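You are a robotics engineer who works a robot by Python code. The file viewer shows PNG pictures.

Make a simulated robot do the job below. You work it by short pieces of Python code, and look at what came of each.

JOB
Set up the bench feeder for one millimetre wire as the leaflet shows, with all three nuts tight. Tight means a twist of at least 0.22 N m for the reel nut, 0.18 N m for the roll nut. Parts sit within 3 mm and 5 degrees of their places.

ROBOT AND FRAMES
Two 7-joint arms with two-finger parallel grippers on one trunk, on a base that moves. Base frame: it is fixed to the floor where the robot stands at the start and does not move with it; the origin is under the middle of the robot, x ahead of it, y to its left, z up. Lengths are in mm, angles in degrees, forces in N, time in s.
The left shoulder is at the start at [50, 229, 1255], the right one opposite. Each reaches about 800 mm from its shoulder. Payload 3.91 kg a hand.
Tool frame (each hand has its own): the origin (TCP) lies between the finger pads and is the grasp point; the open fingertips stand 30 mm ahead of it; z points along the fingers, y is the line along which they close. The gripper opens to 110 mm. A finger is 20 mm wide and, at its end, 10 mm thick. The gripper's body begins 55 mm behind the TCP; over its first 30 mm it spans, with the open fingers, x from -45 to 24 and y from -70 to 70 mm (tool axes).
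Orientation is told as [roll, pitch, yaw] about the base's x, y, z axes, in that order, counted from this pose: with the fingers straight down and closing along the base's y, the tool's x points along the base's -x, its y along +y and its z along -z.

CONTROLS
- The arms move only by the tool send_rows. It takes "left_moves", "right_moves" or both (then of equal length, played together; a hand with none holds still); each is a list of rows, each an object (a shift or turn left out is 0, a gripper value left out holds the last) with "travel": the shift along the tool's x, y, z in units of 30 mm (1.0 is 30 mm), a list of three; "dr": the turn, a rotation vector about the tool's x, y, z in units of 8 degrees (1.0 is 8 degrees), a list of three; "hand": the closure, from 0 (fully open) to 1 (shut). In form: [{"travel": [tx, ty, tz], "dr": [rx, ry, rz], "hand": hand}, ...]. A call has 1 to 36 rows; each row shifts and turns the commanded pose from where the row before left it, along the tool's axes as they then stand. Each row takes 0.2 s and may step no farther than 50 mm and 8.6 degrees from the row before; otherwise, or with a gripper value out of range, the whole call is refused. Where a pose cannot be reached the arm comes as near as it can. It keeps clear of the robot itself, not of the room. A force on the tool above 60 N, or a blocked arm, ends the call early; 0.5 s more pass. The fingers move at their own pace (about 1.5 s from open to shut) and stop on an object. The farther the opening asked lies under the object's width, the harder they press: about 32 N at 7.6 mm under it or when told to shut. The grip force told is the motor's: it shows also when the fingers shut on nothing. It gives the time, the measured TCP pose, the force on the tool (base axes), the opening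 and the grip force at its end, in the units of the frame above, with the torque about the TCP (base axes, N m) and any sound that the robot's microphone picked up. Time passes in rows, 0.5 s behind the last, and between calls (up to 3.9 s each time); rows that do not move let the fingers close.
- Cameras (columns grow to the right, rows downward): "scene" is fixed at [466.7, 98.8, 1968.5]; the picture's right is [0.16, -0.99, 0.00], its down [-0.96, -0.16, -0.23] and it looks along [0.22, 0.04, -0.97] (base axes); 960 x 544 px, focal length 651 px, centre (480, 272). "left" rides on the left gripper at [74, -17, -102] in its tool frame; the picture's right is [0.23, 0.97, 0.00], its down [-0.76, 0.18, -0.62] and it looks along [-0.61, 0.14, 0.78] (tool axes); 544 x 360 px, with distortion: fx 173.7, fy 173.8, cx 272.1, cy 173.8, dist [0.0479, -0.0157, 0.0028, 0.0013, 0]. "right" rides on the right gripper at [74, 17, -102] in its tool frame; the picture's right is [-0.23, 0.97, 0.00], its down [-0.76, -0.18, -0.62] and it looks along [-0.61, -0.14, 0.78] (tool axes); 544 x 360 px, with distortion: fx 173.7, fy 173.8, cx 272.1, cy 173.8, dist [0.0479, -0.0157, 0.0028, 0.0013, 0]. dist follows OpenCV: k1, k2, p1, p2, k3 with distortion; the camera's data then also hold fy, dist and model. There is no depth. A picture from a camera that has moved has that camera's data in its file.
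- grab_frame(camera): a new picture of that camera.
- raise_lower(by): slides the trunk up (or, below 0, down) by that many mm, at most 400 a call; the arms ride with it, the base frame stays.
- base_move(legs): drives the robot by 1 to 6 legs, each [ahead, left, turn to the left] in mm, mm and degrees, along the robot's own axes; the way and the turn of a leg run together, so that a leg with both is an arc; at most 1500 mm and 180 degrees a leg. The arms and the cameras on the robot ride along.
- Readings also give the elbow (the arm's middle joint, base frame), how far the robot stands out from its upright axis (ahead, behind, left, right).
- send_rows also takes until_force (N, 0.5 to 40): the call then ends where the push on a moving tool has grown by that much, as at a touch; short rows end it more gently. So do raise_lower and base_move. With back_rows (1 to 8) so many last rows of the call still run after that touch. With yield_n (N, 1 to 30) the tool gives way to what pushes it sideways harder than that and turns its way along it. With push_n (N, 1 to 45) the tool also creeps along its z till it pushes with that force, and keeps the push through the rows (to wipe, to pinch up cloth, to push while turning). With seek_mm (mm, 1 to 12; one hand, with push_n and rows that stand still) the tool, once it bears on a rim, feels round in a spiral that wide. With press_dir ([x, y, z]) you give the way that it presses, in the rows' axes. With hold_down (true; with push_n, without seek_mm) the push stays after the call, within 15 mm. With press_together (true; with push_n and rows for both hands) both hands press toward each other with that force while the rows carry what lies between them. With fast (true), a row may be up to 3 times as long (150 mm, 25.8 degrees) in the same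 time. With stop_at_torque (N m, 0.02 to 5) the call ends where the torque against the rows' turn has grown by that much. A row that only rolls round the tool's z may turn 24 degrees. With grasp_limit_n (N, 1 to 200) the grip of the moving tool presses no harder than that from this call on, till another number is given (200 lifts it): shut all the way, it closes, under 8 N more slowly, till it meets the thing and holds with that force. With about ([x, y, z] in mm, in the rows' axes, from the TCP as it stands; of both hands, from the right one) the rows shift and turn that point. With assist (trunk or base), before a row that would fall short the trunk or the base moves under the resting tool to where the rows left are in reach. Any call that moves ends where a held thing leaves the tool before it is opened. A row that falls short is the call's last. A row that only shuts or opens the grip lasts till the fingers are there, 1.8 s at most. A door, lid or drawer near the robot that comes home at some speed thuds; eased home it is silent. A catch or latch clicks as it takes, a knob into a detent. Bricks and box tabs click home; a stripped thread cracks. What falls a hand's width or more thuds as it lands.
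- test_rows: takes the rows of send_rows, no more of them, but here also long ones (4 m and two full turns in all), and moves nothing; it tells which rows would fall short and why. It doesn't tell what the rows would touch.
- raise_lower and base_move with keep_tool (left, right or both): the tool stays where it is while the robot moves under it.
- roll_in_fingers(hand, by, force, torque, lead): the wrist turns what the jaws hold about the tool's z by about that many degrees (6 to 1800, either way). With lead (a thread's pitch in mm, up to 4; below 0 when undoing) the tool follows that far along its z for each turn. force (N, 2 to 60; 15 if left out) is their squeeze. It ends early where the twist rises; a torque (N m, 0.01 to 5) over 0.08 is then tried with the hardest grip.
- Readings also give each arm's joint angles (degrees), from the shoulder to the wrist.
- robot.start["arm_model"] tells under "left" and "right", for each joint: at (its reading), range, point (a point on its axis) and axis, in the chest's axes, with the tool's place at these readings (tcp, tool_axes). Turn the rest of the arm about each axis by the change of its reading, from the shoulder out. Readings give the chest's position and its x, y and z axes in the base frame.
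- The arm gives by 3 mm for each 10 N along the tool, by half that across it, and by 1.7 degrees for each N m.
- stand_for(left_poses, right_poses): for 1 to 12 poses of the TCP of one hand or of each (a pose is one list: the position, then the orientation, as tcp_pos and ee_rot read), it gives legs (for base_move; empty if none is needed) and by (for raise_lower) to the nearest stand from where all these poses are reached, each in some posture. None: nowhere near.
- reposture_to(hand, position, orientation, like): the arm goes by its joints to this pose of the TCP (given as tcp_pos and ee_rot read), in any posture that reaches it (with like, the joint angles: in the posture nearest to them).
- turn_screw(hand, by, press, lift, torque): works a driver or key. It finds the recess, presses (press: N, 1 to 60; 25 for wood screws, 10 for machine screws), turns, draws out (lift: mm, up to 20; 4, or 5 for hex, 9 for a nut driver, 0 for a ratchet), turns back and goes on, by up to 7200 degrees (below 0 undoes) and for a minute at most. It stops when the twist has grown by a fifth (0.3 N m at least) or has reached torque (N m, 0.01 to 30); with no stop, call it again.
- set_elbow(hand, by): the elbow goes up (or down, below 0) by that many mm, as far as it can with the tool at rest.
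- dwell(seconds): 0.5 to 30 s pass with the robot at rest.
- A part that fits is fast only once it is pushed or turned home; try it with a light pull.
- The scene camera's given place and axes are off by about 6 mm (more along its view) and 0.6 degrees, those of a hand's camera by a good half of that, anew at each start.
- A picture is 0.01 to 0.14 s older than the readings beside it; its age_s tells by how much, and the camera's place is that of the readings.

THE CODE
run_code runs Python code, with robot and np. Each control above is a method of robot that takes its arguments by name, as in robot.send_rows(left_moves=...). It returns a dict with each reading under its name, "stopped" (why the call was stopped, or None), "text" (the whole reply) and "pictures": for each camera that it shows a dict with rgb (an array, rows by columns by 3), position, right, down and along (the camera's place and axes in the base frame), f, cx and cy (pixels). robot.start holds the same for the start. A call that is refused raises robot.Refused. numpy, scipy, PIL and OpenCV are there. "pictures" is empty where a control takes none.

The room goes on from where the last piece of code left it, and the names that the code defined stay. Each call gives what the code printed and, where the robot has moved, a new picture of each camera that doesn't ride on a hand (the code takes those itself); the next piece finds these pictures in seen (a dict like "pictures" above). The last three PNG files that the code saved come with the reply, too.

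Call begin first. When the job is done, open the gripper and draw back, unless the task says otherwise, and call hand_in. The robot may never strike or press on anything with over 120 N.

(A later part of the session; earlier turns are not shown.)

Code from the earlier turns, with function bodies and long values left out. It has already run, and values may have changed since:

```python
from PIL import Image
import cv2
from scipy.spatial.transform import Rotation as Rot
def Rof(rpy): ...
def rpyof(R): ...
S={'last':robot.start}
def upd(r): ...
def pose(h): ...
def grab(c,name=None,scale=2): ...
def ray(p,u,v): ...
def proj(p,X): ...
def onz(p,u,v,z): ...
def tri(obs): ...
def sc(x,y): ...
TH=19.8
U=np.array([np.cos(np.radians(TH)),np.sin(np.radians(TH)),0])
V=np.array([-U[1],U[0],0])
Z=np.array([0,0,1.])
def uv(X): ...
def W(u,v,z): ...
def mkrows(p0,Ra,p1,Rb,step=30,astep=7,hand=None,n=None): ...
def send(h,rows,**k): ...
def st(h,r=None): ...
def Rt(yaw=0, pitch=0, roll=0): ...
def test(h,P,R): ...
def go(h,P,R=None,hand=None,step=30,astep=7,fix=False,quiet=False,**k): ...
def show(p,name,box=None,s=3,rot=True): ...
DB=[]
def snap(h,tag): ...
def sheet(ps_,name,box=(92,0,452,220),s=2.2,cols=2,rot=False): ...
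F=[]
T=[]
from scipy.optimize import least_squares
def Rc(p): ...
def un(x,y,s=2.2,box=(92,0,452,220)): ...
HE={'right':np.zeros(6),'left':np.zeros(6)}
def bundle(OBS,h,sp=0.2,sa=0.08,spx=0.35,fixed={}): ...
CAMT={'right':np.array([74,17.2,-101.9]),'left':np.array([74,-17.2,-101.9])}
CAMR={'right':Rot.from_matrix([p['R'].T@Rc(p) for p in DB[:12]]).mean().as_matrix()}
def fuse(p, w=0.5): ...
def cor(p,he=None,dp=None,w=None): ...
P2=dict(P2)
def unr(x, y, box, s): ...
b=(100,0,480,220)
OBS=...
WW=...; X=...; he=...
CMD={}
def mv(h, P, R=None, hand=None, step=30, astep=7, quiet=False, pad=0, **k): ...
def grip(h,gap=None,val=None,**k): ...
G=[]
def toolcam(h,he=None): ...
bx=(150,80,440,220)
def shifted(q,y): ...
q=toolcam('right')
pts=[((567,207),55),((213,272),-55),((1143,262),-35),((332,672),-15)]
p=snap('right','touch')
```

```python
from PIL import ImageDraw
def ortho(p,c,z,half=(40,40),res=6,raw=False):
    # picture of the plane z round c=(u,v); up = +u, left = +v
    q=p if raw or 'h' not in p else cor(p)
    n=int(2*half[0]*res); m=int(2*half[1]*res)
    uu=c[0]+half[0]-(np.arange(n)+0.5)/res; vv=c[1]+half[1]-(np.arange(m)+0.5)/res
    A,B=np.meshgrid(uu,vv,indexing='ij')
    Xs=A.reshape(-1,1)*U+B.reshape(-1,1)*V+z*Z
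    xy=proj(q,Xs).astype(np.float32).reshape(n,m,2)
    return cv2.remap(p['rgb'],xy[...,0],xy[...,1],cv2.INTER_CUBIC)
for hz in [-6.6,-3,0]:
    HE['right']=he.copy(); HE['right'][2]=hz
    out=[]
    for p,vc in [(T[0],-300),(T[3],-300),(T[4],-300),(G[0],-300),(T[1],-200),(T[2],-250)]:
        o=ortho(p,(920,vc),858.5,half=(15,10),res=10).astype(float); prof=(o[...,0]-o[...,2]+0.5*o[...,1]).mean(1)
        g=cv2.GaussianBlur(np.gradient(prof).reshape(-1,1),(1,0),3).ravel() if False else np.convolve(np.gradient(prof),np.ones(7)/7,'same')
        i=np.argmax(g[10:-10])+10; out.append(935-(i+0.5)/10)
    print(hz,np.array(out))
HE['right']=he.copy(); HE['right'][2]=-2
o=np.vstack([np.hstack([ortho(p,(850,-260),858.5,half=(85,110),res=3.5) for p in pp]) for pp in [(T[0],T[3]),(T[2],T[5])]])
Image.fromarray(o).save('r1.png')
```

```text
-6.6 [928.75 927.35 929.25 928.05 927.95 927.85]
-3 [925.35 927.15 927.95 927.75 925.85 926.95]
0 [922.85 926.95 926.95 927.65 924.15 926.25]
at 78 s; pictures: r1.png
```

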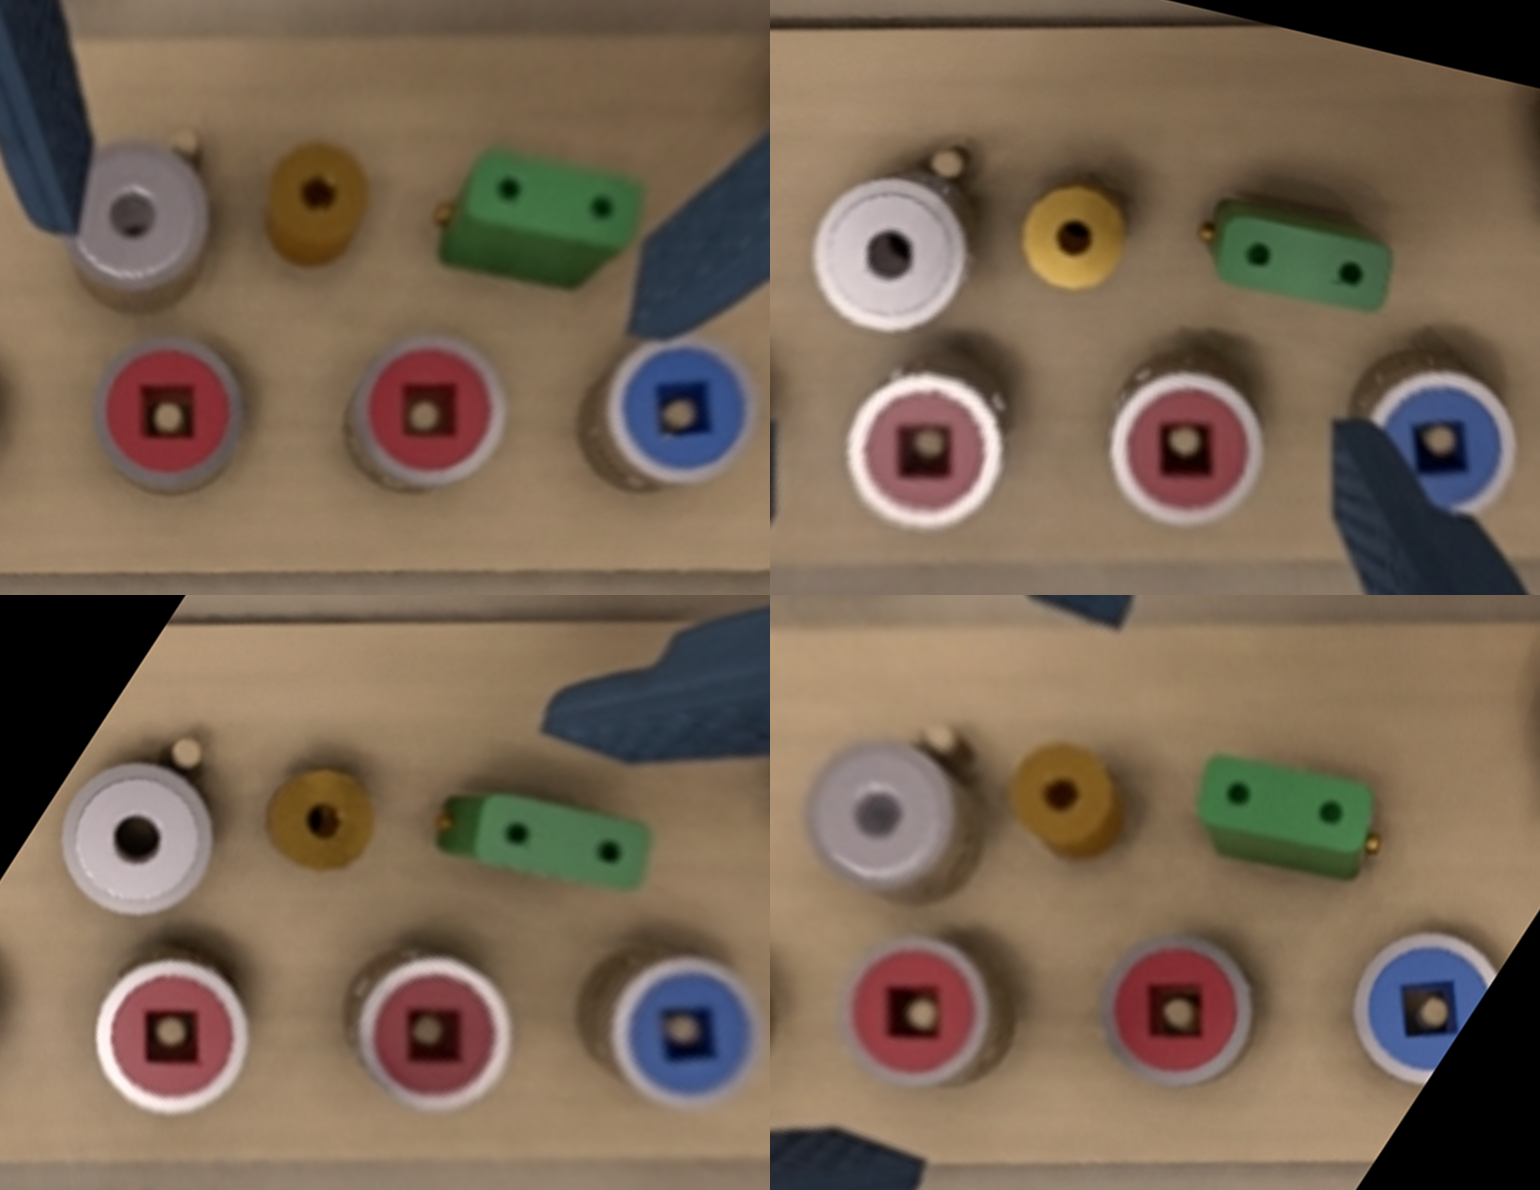

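```python
def bundle(OBS,h,sp=0.5,sa=0.08,spx=0.35,fixed={},hz=None,fixhe=False,store=True):
    names=sorted({o[1] for o in OBS}-set(fixed)); fr=[]
    for o in OBS:
        if not any(o[0] is f for f in fr): fr.append(o[0])
    fi=[[i for i,f in enumerate(fr) if f is o[0]][0] for o in OBS]
    X0=np.array([tri([(cor(o[0]),o[2],o[3]) for o in OBS if o[1]==n])[0] for n in names]).reshape(-1,3)
    m=np.zeros(6); sd=np.array([8,8,8,.5,.5,.5])
    if hz is not None: m[2]=hz; sd[2]=0.1
    if fixhe: m=HE[h].copy(); sd=np.ones(6)*0.005
    def res(x,raw=False):
        he=x[:6]; dp=x[6:6+6*len(fr)].reshape(-1,6); X=dict(zip(names,x[6+6*len(fr):].reshape(-1,3))); X.update(fixed)
        cs=[cor(f,he,d) for f,d in zip(fr,dp)]
        e=np.array([proj(cs[i],X[o[1]])[0]-o[2:] for o,i in zip(OBS,fi)])
        if raw: return e,dp,X
        return np.r_[e.ravel()/spx,(dp/np.array([sp]*3+[sa]*3)).ravel(),(he-m)/sd]
    x0=np.r_[HE[h],np.zeros(6*len(fr)),X0.ravel()]
    if hz is not None: x0[2]=hz
    s=least_squares(res,x0,loss='soft_l1',f_scale=2)
    e,dp,X=res(s.x,True); C=np.linalg.inv(s.jac.T@s.jac)
    print('he',s.x[:6],'sd',np.sqrt(np.diag(C)[:6]),'rms',np.sqrt((e**2).mean()),'dp rms',np.sqrt((dp**2).mean(0)))
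    if store:
        for f,d in zip(fr,dp): f['dp']=d
    return s.x[:6],X,e
he,X,e=bundle(OBS,'right',hz=-5.3); HE['right']=he
for n in X: print(n,uv(X[n]))
def osheet(pp,c,z,name,half=(25,25),res=8,cols=3,marks=(),tick=5):
    ims=[]
    for i,p in enumerate(pp):
        cc=c[i] if isinstance(c,list) else c; zz=z[i] if isinstance(z,list) else z
        im=Image.fromarray(ortho(p,cc,zz,half,res)); d=ImageDraw.Draw(im)
        w,h=im.size
        for k in range(-40,41):
            L=8 if k%2==0 else 4
            x=w/2+k*tick*res; y=h/2+k*tick*res
            d.line([(x,0),(x,L)],fill='cyan'); d.line([(x,h-L),(x,h)],fill='cyan'); d.line([(0,y),(L,y)],fill='cyan'); d.line([(w-L,y),(w,y)],fill='cyan')
        d.line([(w/2-3,h/2),(w/2+3,h/2)],fill='lime'); d.line([(w/2,h/2-3),(w/2,h/2+3)],fill='lime')
        for mk in (marks[i] if (len(marks) and isinstance(marks[0],list)) else marks):
            # (u,v,z,r[,square angle]) drawn as the camera sees it
            q=cor(p) if 'h' in p else p
            if len(mk)>4: a=np.radians(mk[4]+45+90*np.arange(5)); rr=mk[3]*2**.5
            else: a=np.linspace(0,2*np.pi,49); rr=mk[3]
            Xs=np.array([W(mk[0]+rr*np.cos(t),mk[1]+rr*np.sin(t),mk[2]) for t in a]); o=q['position']
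            Y=np.array([uv(o+(x-o)*(zz-o[2])/(x[2]-o[2])) for x in Xs])
            pts=[(w/2-(y[1]-cc[1])*res-0.5,h/2-(y[0]-cc[0])*res-0.5) for y in Y]
            if len(mk)>4: d.line(pts,fill='lime')
            else: d.point(pts,fill='lime'); d.point([(x+1,y) for x,y in pts],fill='lime')
        d.text((12,10),'%s z%.1f'%(p.get('tag',''),zz),fill='yellow')
        ims.append(im)
    w,h=ims[0].size; rows=(len(ims)+cols-1)//cols
    o=Image.new('RGB',(w*cols,h*rows))
    for i,im in enumerate(ims): o.paste(im,((i%cols)*w,(i//cols)*h))
    o.save(name)
osheet(F,(640,-185),910,'r1.png',half=(45,80),res=5,cols=2)
```

```text
he [ 6.42 -0.11 -5.31  0.21  0.3  -0.08] sd [0.56 0.47 0.1  0.11 0.13 0.14] rms 0.29771724054448256 dp rms [0.33 0.29 0.34 0.02 0.01 0.03]
blue1 [ 813.11 -129.07  871.78]
blue2 [ 814.49 -338.3   870.78]
brass1 [ 880.92 -101.2   875.72]
brass2 [ 871.22 -238.79  875.54]
gL [ 868.39 -286.44  882.78]
gR [ 863.6  -309.79  882.85]
grey1 [ 866.2  -188.96  873.89]
idl1 [ 659.94 -134.86  916.56]
idl2 [ 660.84 -235.1   916.98]
noz1 [ 639.14 -108.01  909.32]
noz2 [ 640.14 -261.75  909.57]
pin1 [ 639.67 -172.91  909.15]
pin2 [ 640.04 -197.05  909.27]
red1 [ 813.5  -198.28  871.02]
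red2 [ 813.96 -268.77  871.  ]
sBR [ 728.33 -254.4   854.16]
at 78 s; pictures: r1.png
```

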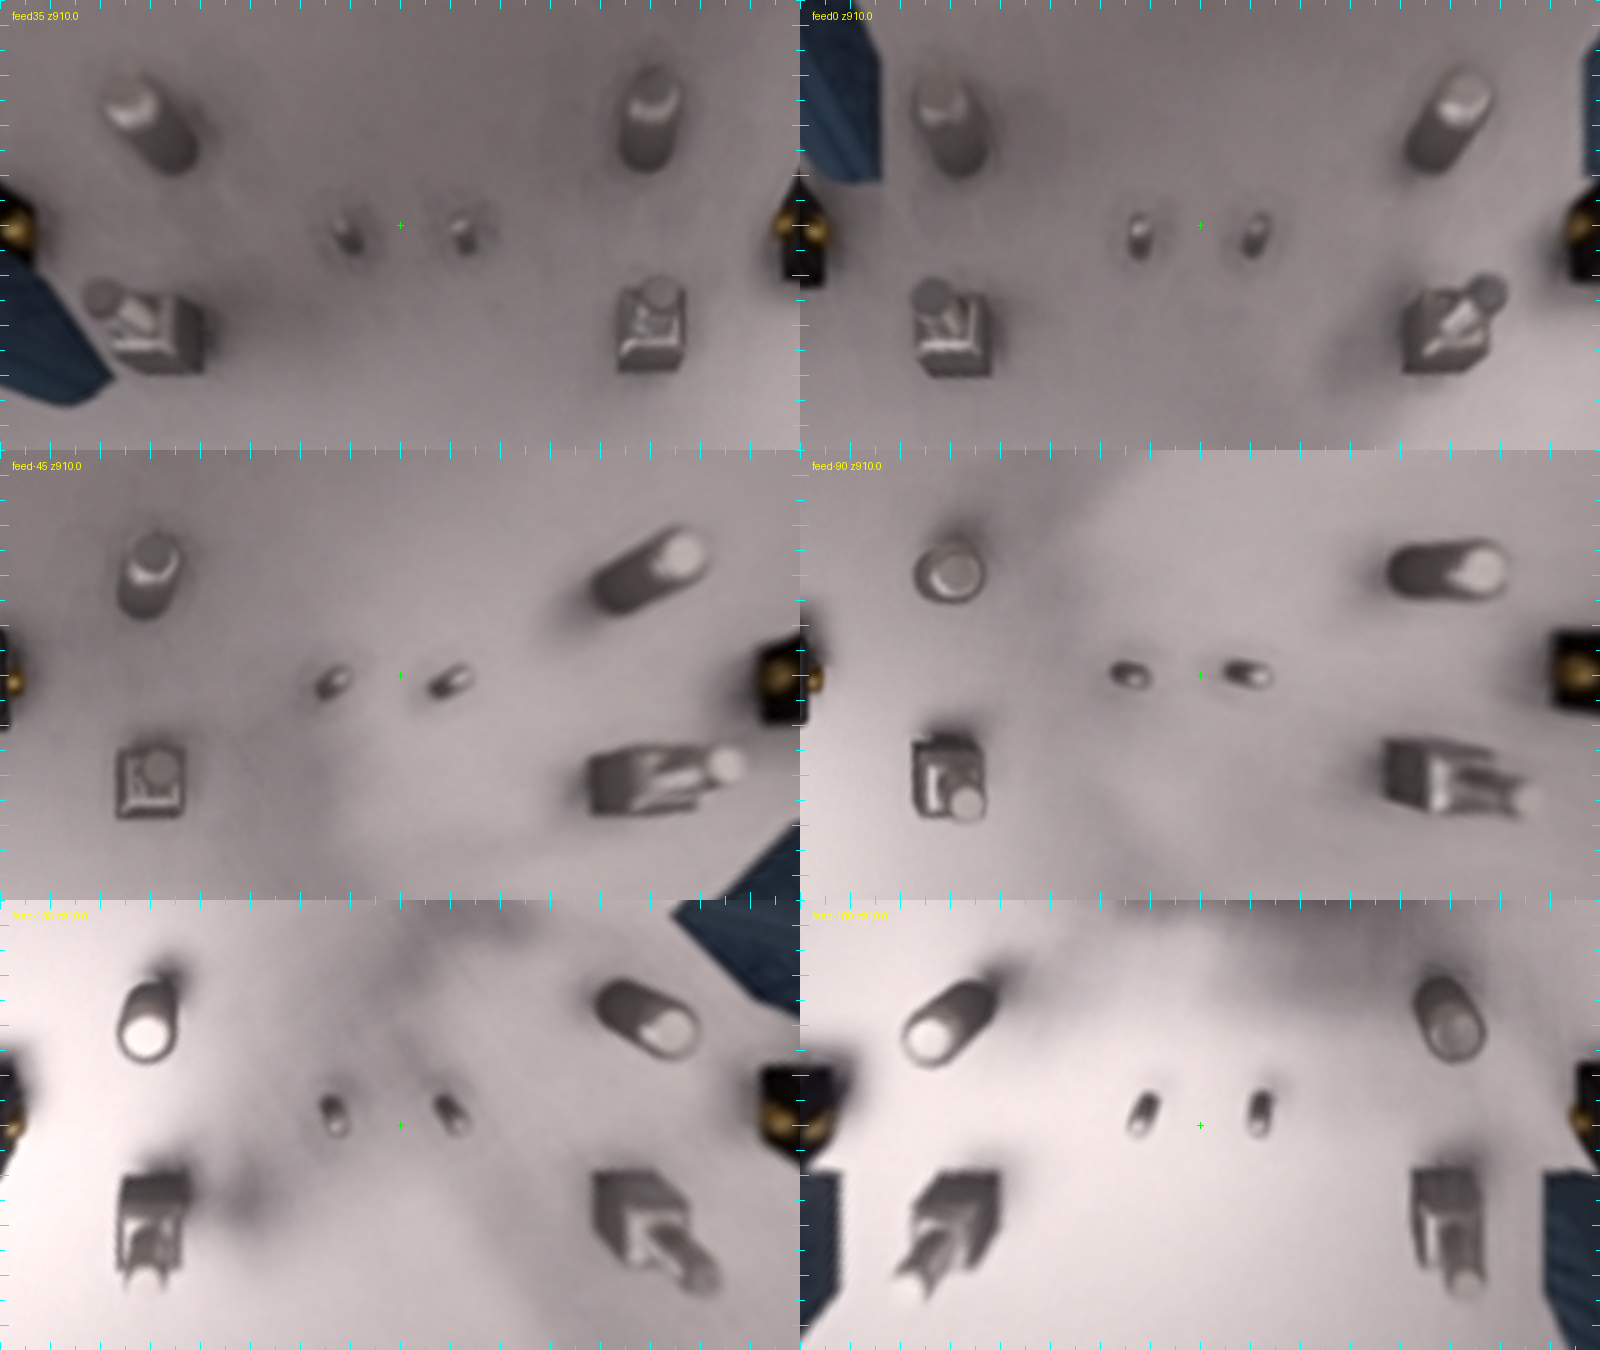

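```python
def oxy(c,half,res,x,y):
    w=int(2*half[1]*res); h=int(2*half[0]*res)
    return c[0]+half[0]-(y%h+0.5)/res, c[1]+half[1]-(x%w+0.5)/res
def oc(p,c,z,half,res,x,y):
    q=cor(p); u,v=oxy(c,half,res,x,y)
    return (q,*proj(q,W(u,v,z))[0])
def otri(pp,c,z,half,res,cl):
    X,e=tri([oc(p,c,z,half,res,*xy) for p,xy in zip(pp,cl) if xy is not None]); return uv(X),e
a=(F,(640,-185),910,(45,80),5)
print('stud1',otri(*a,[(101,297),(931,295),(160,766),(966,802),(146,1278),(913,1285)]))
print('stud2',otri(*a,[(660,292),(1487,293),(726,765),(1522,798),(702,1275),(1466,1282)]))
print('idl1',otri(*a,[(128,96),(941,95),(153,553),(954,571),(145,1036),(927,1042)]))
print('idl2',otri(*a,[(655,88),(1467,91),(679,552),(1482,569),(672,1032),(1456,1036)]))
print('sq1 base FR',otri(*a,[(203,373),(992,376),None,None,None,None]))
print('idl2 base',otri(*a,[(646,146),(1431,147),(616,590),(1413,574),(622,1005),(1440,1003)]))
print('idl1 base',otri(*a,[(173,148),(961,150),(145,591),None,(148,1008),(971,1006)]))
grip('right',110)
print(test('right',(890,-398,940),Rt(-90)))
mv('right',(890,-390,935),Rt(-90))
Wp=[snap('right','w-90')]
mv('right',(885,-390,935),Rt(-150)); Wp.append(snap('right','w-150'))
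mv('right',(885,-390,935),Rt(-30)); Wp.append(snap('right','w-30'))
osheet(Wp,(890,-398),875,'r1.png',half=(45,45),res=6)
sheet(Wp,'r2.png')
```

```text
stud1 (array([ 619.13, -135.16,  927.45]), [0.3, 0.1, 0.0, 0.4, 0.2, 0.4])
stud2 (array([ 619.66, -235.22,  927.76]), [0.4, 0.3, 1.3, 0.4, 0.4, 0.4])
idl1 (array([ 660.38, -134.78,  919.09]), [0.5, 0.4, 0.3, 0.4, 0.3, 0.6])
idl2 (array([ 661.11, -234.71,  919.06]), [0.8, 0.2, 0.3, 0.3, 0.3, 0.1])
sq1 base FR (array([ 612.31, -142.21,  901.7 ]), [0.2, 0.2])
idl2 base (array([ 660.88, -234.94,  899.68]), [0.4, 0.3, 0.3, 0.6, 0.4, 0.2])
idl1 base (array([ 660.51, -135.  ,  899.68]), [0.2, 0.4, 0.2, 0.8, 0.4])
every row is in reach
right uvz [ 888.24 -392.27  934.6 ] rpy [  0.1   0.1 -90.3] F [ 0.03  0.09 -0.1 ] T [ 0.02 -0.02 -0.01] gap 110.2 gf 0.0 elb [ 584. -395. 1138.] stop None
   >> ["right joints allow a turn about the tool's z of: [260.0, -80.0]"]
right uvz [ 884.75 -389.85  935.  ] rpy [   0.1    0.2 -150.5] F [0.01 0.32 0.8 ] T [0.02 0.   0.01] gap 110.2 gf 0.0 elb [ 584. -397. 1133.] stop None
   >> ["right joints allow a turn about the tool's z of: [190.0, -140.0]"]
right uvz [ 884.24 -390.09  934.8 ] rpy [  0.3   0.  -30. ] F [-0.26 -0.12  0.8 ] T [ 0.04 -0.    0.  ] gap 110.2 gf 0.0 elb [ 587. -398. 1135.] stop None
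   >> ["right joints allow a turn about the tool's z of: [310.0, -20.0]"]
at 87 s; pictures: scene, r1.png, r2.png
```

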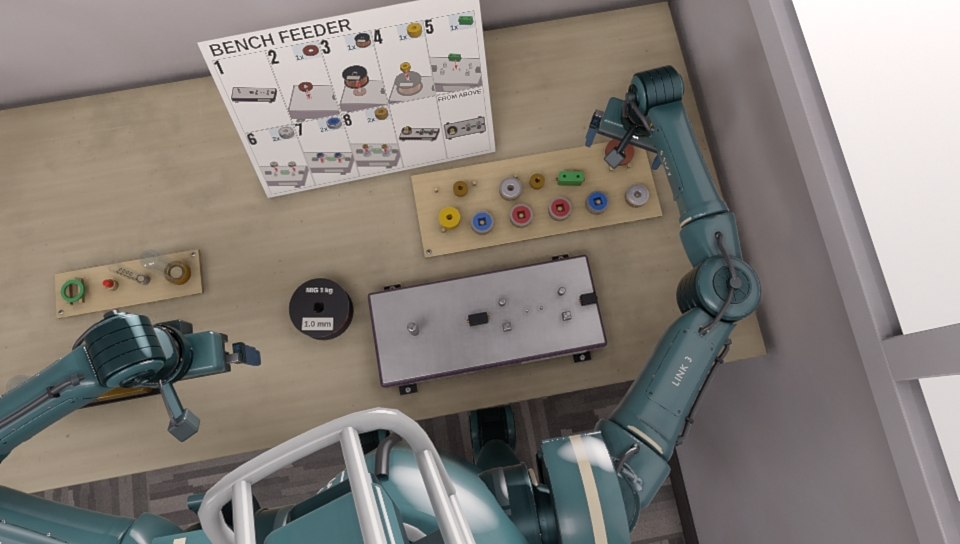

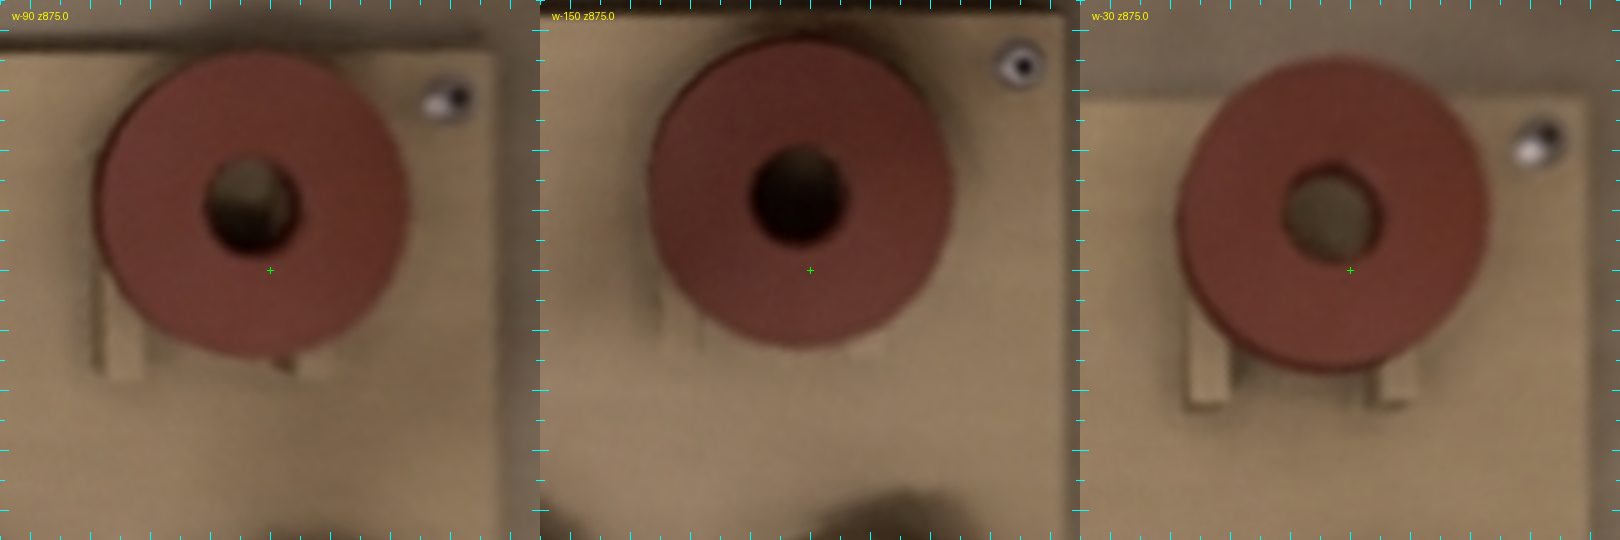

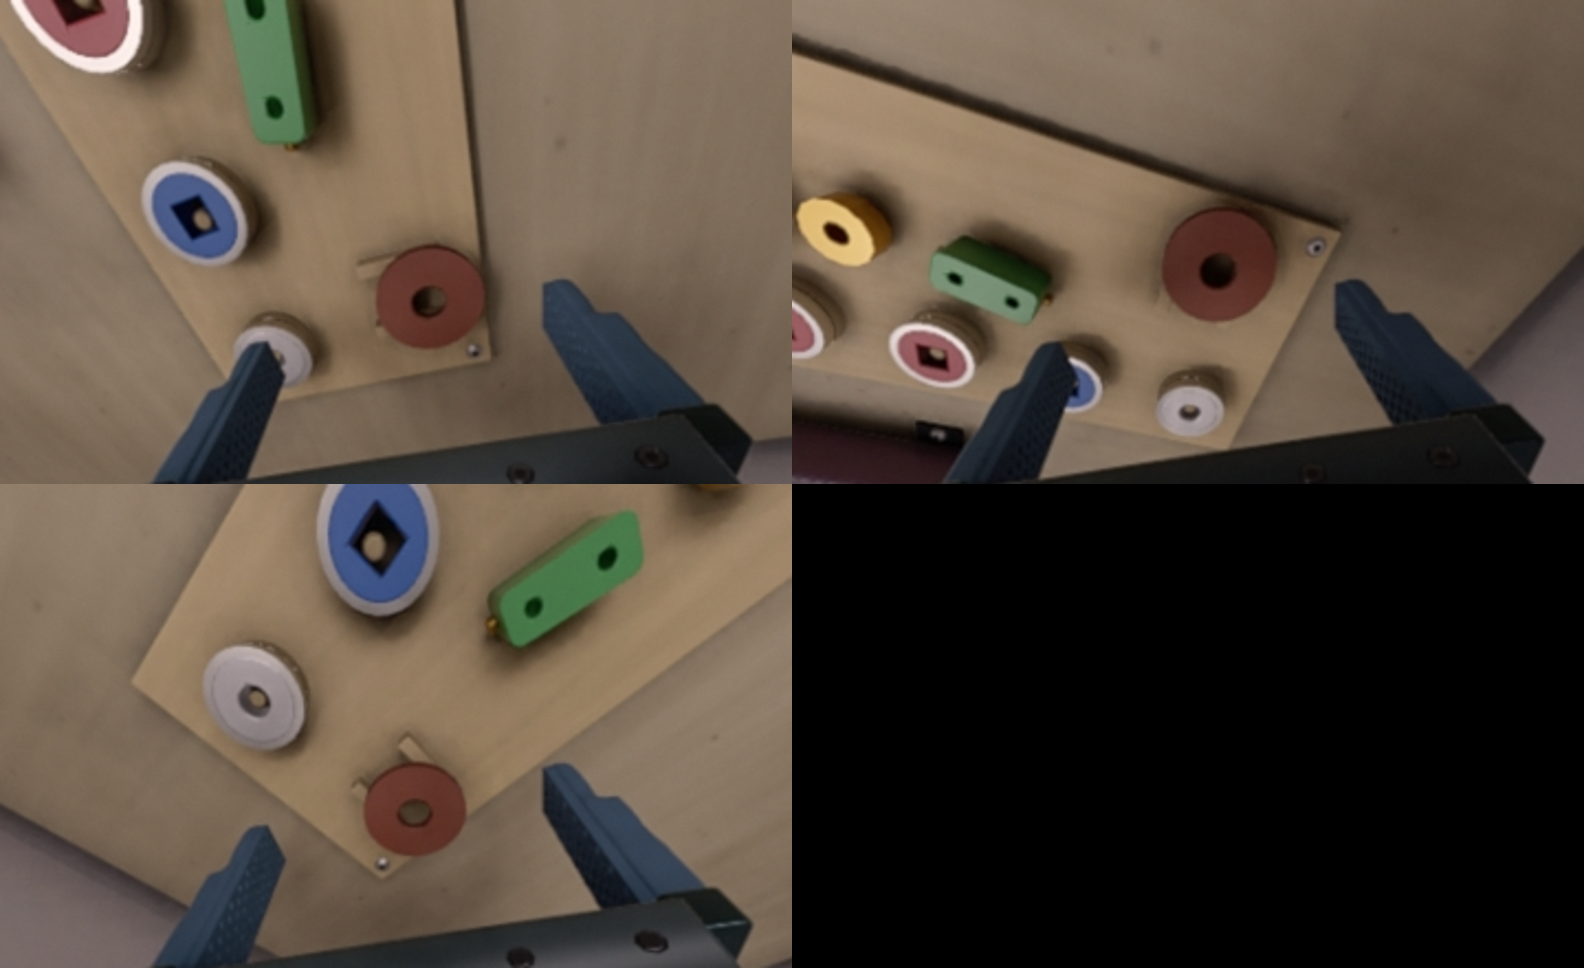

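```python
a=(Wp,(890,-398),875,(45,45),6)
print('washer',otri(*a,[(253,205),(800,194),(1333,213)]))
print('rail L end',otri(*a,[(124,379),(683,351),(1209,404)]))
print('rail R end',otri(*a,[(315,380),(867,357),(1398,404)]))
print('screw',otri(*a,[(459,97),(1024,66),(1547,134)]))
print('corner',otri(*a,[(496,52),(1064,15),(1587,98)]))
mv('right',(800,-250,1030),Rt(-90),quiet=True)
print(test('right',(640,15,1030),Rt(-90)))
```

```text
washer (array([ 901.01, -396.94,  871.25]), [0.4, 0.3, 0.4])
rail L end (array([ 870.28, -377.52,  864.12]), [0.7, 0.5, 0.4])
rail R end (array([ 870.12, -410.22,  865.72]), [0.6, 0.5, 0.2])
screw (array([ 920.31, -439.56,  860.53]), [0.5, 0.3, 0.3])
corner (array([ 928.85, -448.67,  857.12]), [0.5, 0.4, 0.1])
every row is in reach
at 89 s; pictures: scene
```

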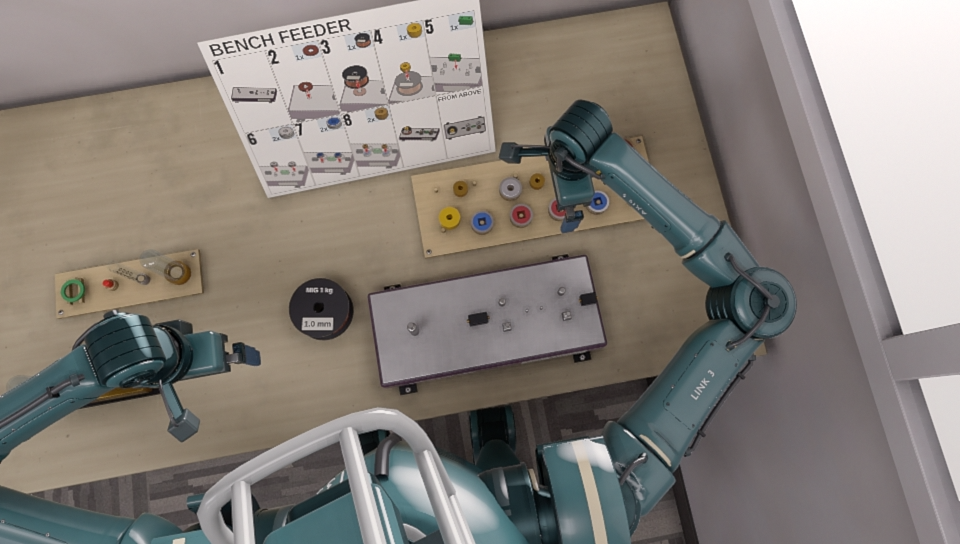

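```python
print(test('left',(520,430,1190),Rt(20)))
mv('left',(560,430,1190),Rt(20))
Sp=[]
mv('right',(660,-20,1030),Rt(-90),quiet=True)
for P,yaw in [((650,30,1020),-90),((670,40,1020),-170),((680,50,1020),-260)]:
    t=test('right',P,Rt(yaw))
    if 'every' not in t: print(t); continue
    mv('right',P,Rt(yaw),pad=1); Sp.append(snap('right','sp%d'%yaw))
sheet(Sp,'r1.png')
```

```text
left hand would fall short: row 5, 6, 7 (row 5: joint 1, 6 at its end (1 is at the shoulder); short by 14.0 mm and 1.0 degrees; another posture of the arm reaches the last pose; with assist the robot looks for a place from which the rows are in reach)
left uvz [ 573.98  387.16 1168.3 ] rpy [-0.2  0.1 14.8] F [-0.24 -0.66 -0.4 ] T [-0.   -0.01  0.01] gap 109.8 gf 0.1 elb [ 390.  583. 1217.] stop None
   >> ['left hand out of reach, approached as far as the arm can: row 5 (row 5: joint 1, 6 at its end (1 is at the shoulder); short by 17.0 mm and 2.0 degrees)', "left joints allow a turn about the tool's z of: [230.0, -100.0]"]
right uvz [ 651.62   29.52 1021.1 ] rpy [ -0.1   0.  -90.2] F [-0.57 -0.11 -0.4 ] T [ 0.02 -0.02  0.  ] gap 110.2 gf 0.1 elb [ 660. -269. 1169.] stop None
   >> ["right joints allow a turn about the tool's z of: [170.0, -170.0]"]
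right uvz [ 671.51   41.06 1019.3 ] rpy [   0.3    0.1 -170.4] F [ 0.06 -0.13 -0.1 ] T [-0.01  0.01 -0.02] gap 110.2 gf 0.0 elb [ 664. -255. 1169.] stop None
   >> ["right joints allow a turn about the tool's z of: [90.0, -250.0]"]
right uvz [ 680.3    50.12 1020.9 ] rpy [-0.2 -0.2 99.5] F [ 0.69 -0.14 -0.4 ] T [ 0.01 -0.    0.01] gap 110.2 gf 0.0 elb [ 665. -246. 1171.] stop None
   >> ["right joints allow a turn about the tool's z of: [0.0, -340.0]"]
at 100 s; pictures: scene, r1.png
```

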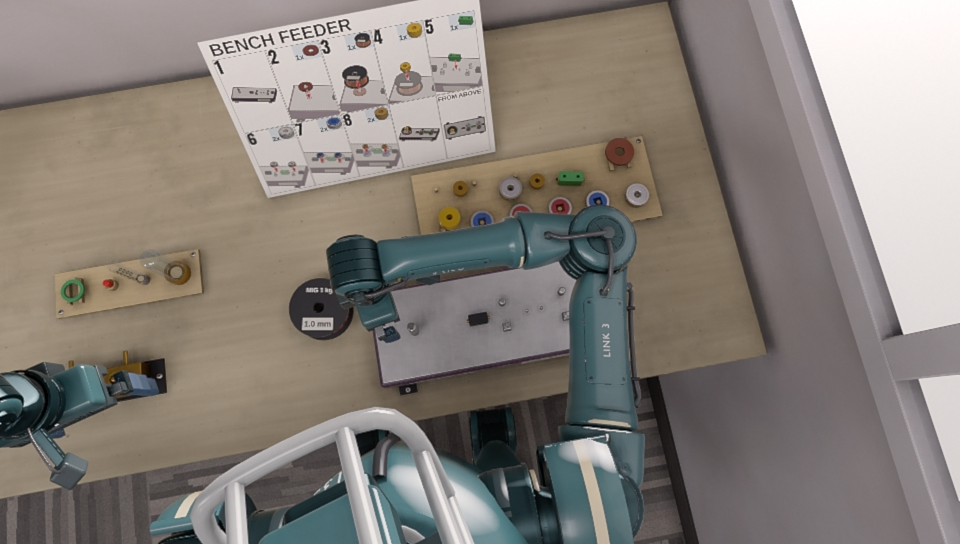

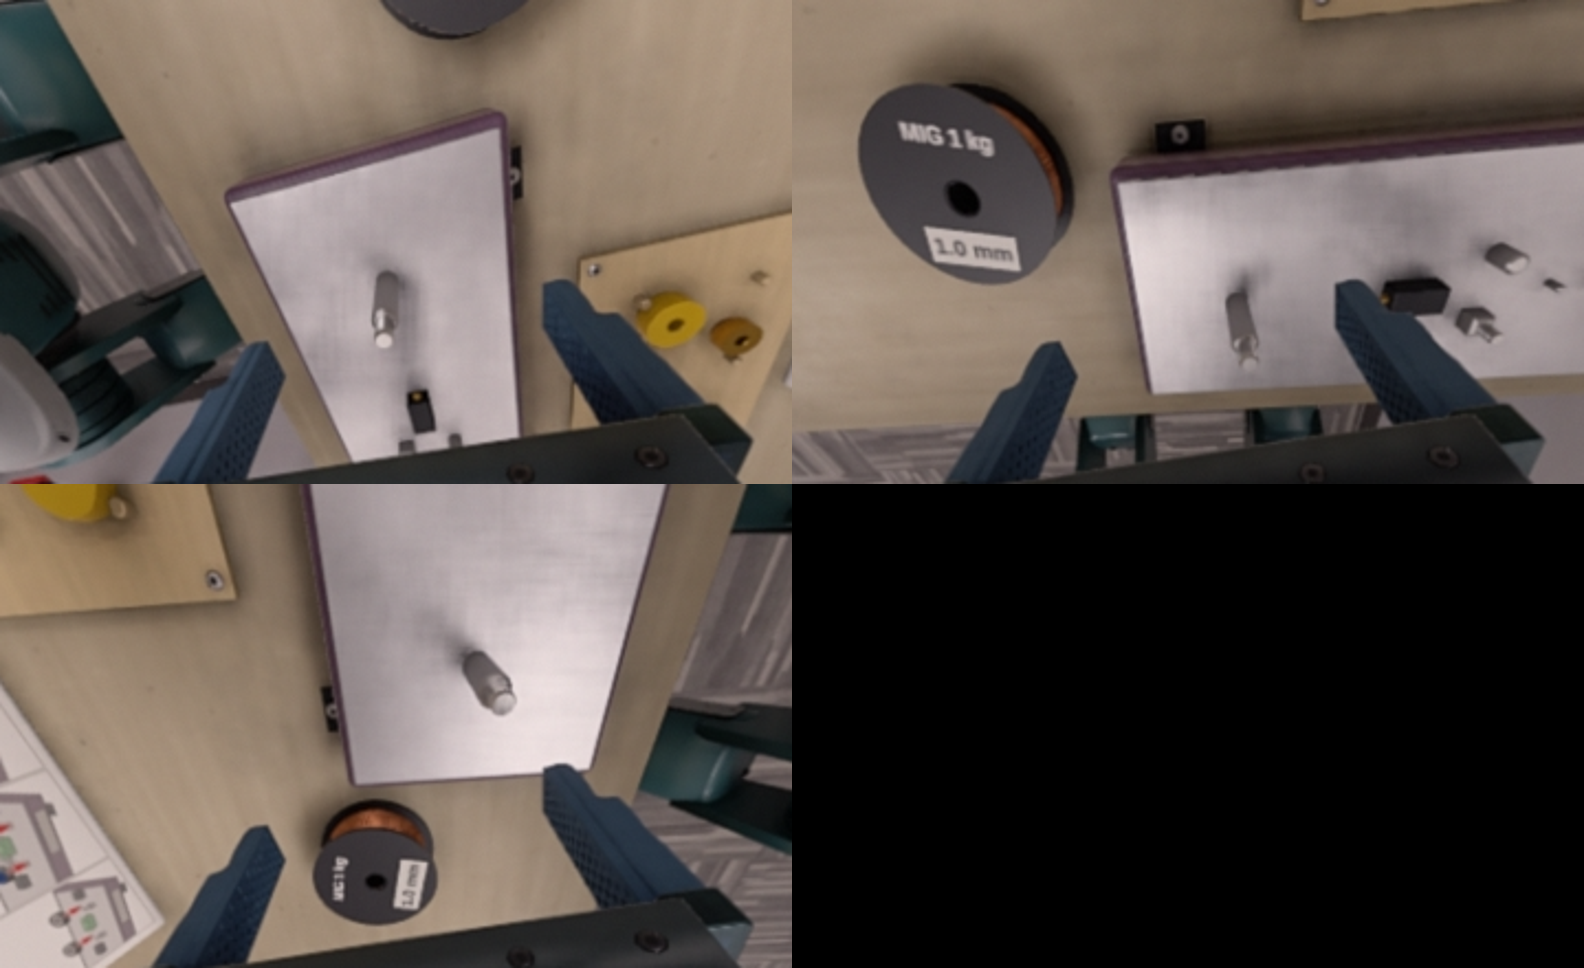

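```python
def stri(pp,cl,**k):
    X,e=tri([(cor(p),*un(*xy,**k)) for p,xy in zip(pp,cl) if xy is not None]); return uv(X),e
print('tip',stri(Sp,[(384,340),(1248,361),(504,702)]))
print('reel',stri(Sp,[None,(962,199),(376,881)]))
print('deck BL',stri(Sp,[(501,128),(1117,182),(355,784)]))
print('deck FL',stri(Sp,[(231,203),(1152,393),(590,768)]))
osheet(Sp+[F[5]],(639,16),935,'r1.png',half=(35,35),res=7,cols=2)
osheet([Sp[1],Sp[2]],(708,167),895,'r2.png',half=(65,65),res=5,cols=2)
```

```text
tip (array([638.84,  14.3 , 966.99]), [0.9, 1.3, 1.0])
reel (array([707.39, 169.14, 891.19]), [0.1, 0.1])
deck BL (array([712.67,  78.85, 899.52]), [0.5, 0.4, 0.7])
deck FL (array([564.07,  78.07, 896.99]), [0.8, 0.8, 1.2])
at 100 s; pictures: r1.png, r2.png
```

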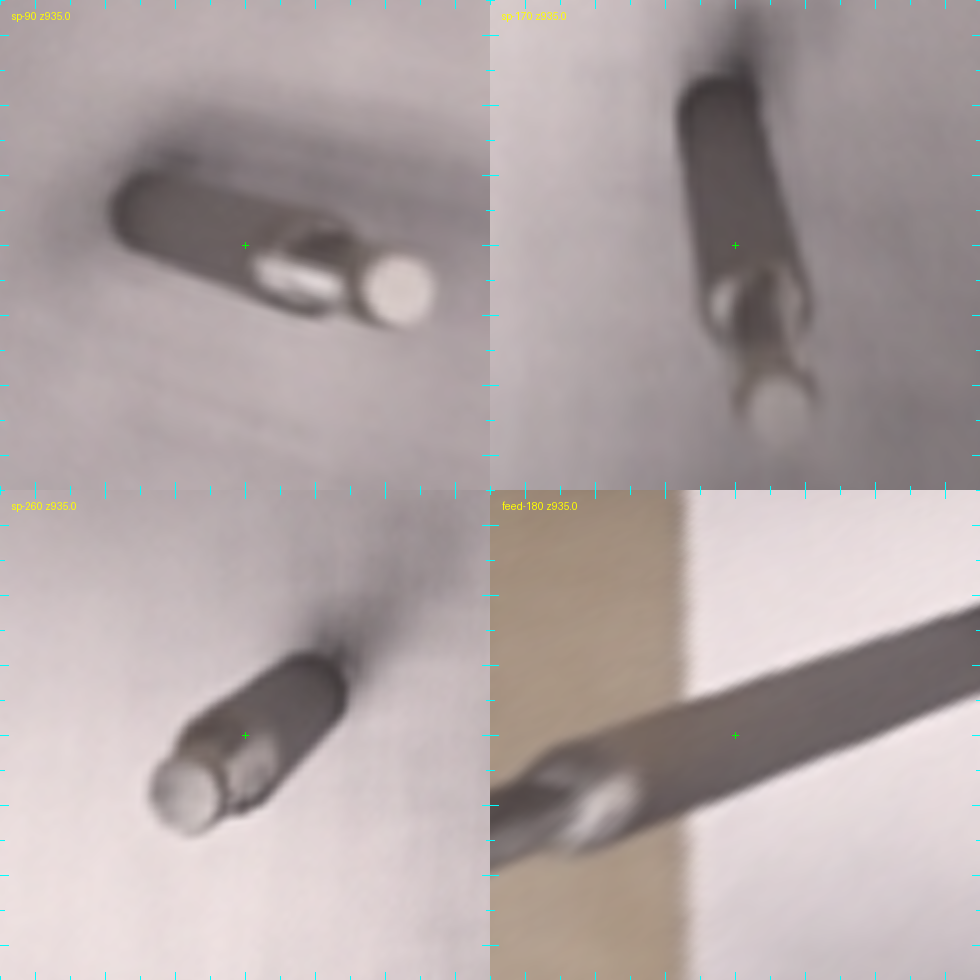

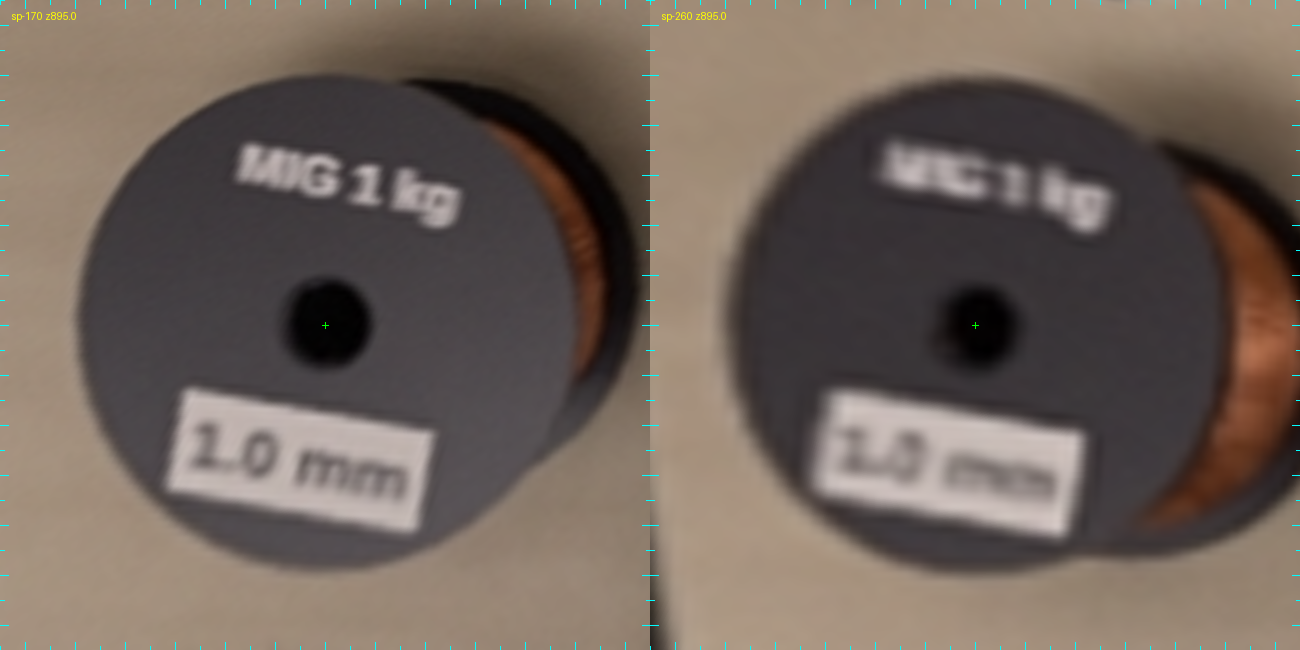

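```python
KP={}
def mv(h,P,R=None,hand=None,step=30,astep=7,quiet=False,pad=0,filt=True,**k):
    # dead reckoning of the commanded pose, slowly pulled toward the readings in free air
    if h not in CMD: CMD[h]=pose(h); KP[h]=1.0
    p0,Ra=CMD[h]
    if R is None: R=Ra
    rows=mkrows(p0,Ra,W(*P),R,step,astep,hand)+[{}]*pad
    for i in range(0,len(rows),36):
        r=send(h,rows[i:i+36],**k)
        if r['stopped']: break
    if r['stopped'] or 'short by' in r['text']: CMD.pop(h)
    else:
        Pn,Rn=W(*P),R
        if filt and np.linalg.norm(r[h+'_wrist_force']-LOAD.get(h,np.zeros(3)))<2.5:
            KP[h]=KP.get(h,1.0)+0.04; g=KP[h]/(KP[h]+1); KP[h]*=1-g
            q,Rq=pose(h); Pn=Pn+g*(q-Pn); Rn=Rot.from_rotvec(g*Rot.from_matrix(Rq@Rn.T).as_rotvec()).as_matrix()@Rn
        CMD[h]=(Pn,Rn)
    if not quiet: st(h)
    return r
LOAD={}
def st(h,r=None):
    r=r or S['last']; p=np.array(r[h+'_tcp_pos']); e=r[h+'_ee_rot']; f=np.array(r[h+'_wrist_force']); t=np.array(r[h+'_wrist_torque'])
    print(h[0],'uvz',uv(p),'rpy',np.array([e[0],e[1],e[2]-TH]),'F',uv(f),'T',uv(t),'gap',r[h+'_finger_gap'],'gf',r[h+'_gripper_force'],'elb',uv(np.array(r[h+'_elbow'])).round())
    ex=[l for l in r['text'].split('\n') if not l.startswith(('clock','left_','right_','trunk travel','robot x','stands out','chest ','right joints allow','left joints allow'))]
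    if ex: print('   >>',ex)
def smv(h,P,R=None,**k):
    t=test(h,P,R if R is not None else pose(h)[1])
    if 'every row' not in t: raise RuntimeError(t)
    r=mv(h,P,R,**k)
    if r['stopped'] and 'until_force' not in k: raise RuntimeError(r['stopped'])
    return r
smv('right',(720,-60,1030),Rt(-170),quiet=True)
smv('right',(860,-360,980),Rt(-97),hand=1-72/110)
smv('right',(901,-397,930),Rt(-97))
smv('right',(901,-397,912),Rt(-97),pad=1)
p=snap('right','w pre')
osheet([p],(901,-397),871.2,'r1.png',half=(45,45),res=8,cols=1,marks=[(901,-397,871.2,26),(901,-397,871.2,8.3)])
print(uv(cor(p)['t']))
```

```text
r uvz [ 858.65 -358.13  981.1 ] rpy [  0.2   0.1 -97. ] F [-0.62  0.65 -0.6 ] T [-0.02 -0.02 -0.02] gap 72.0 gf 0.0 elb [ 562. -417. 1149.]
r uvz [ 899.86 -398.37  930.6 ] rpy [  0.1   0.1 -97. ] F [ 0.85  0.01 -0.1 ] T [-0.01  0.01  0.  ] gap 72.0 gf 0.0 elb [ 602. -376. 1136.]
r uvz [ 900.19 -397.74  913.3 ] rpy [  0.2   0.  -97. ] F [-0.12  0.26  1.  ] T [-0.04 -0.01 -0.04] gap 72.0 gf 0.0 elb [ 602. -373. 1130.]
[ 899.89 -397.97  913.59]
at 108 s; pictures: scene, r1.png
```

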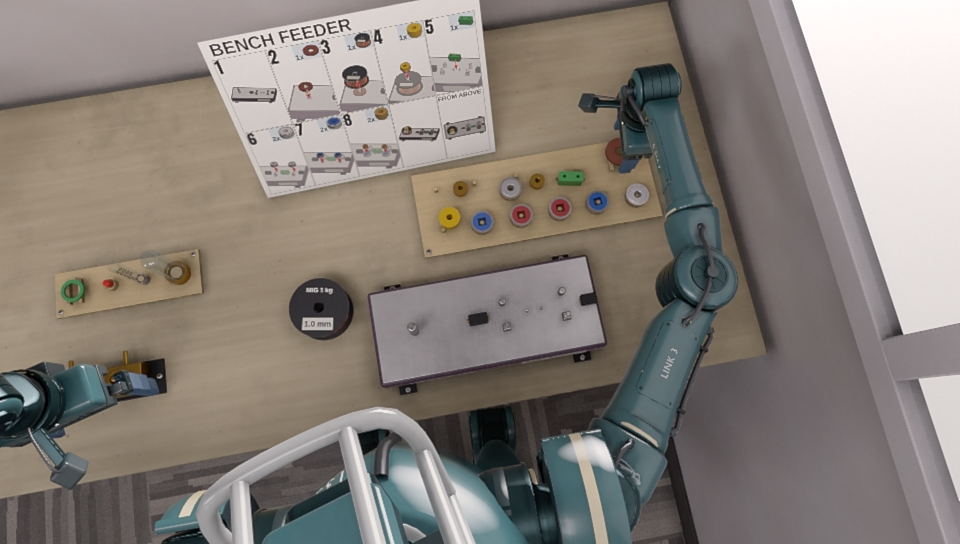

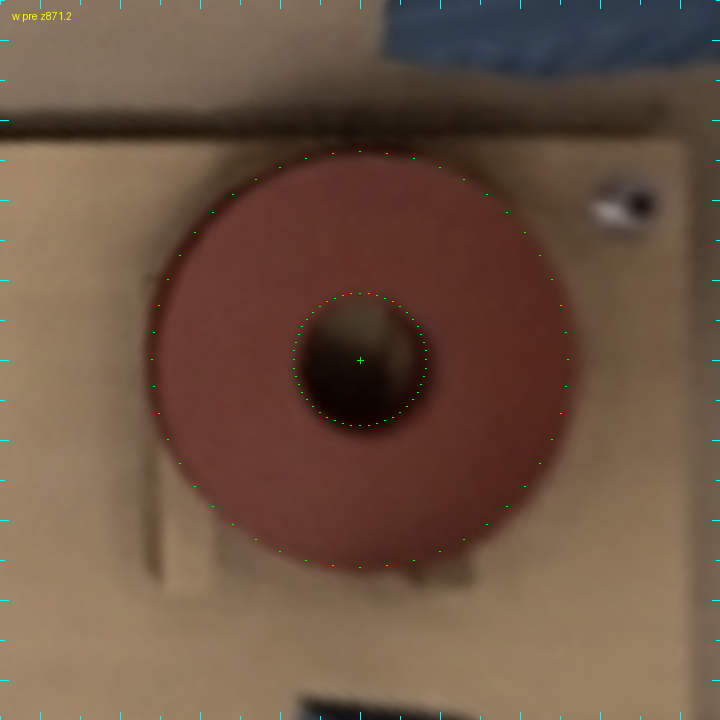

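```python
def cmd(h='right'):
    if h not in CMD: CMD[h]=pose(h); KP[h]=1.0
    return uv(CMD[h][0])
def rel(d,h='right',R=None,**k):
    k.setdefault('filt',False)
    return mv(h,cmd(h)+np.array(d,float),R,**k)
r=rel((0.4,0,-18.2),step=4,until_force=4)
if not r['stopped']:
    r=grip('right',val=1,grasp_limit_n=15); st('right')
    r=send('right',[{},{}]); st('right')
    p=snap('right','w grip'); show(p,'r1.png',(150,60,400,220),4,rot=False)
```

```text
r uvz [ 901.18 -398.52  894.7 ] rpy [  0.2   0.1 -97. ] F [-0.2  -0.25 -0.8 ] T [-0.02  0.03  0.01] gap 72.0 gf 0.1 elb [ 606. -371. 1121.]
r uvz [ 901.18 -398.52  894.7 ] rpy [  0.1   0.1 -97.2] F [-0.24 -0.66  0.  ] T [-0.05 -0.03  0.03] gap 49.9 gf 15.4 elb [ 606. -371. 1121.]
r uvz [ 901.18 -398.52  894.7 ] rpy [  0.1   0.1 -97.2] F [ 0.11 -0.89  0.1 ] T [ 0.   -0.02  0.01] gap 49.8 gf 15.5 elb [ 606. -371. 1121.]
at 112 s; pictures: scene, r1.png
```

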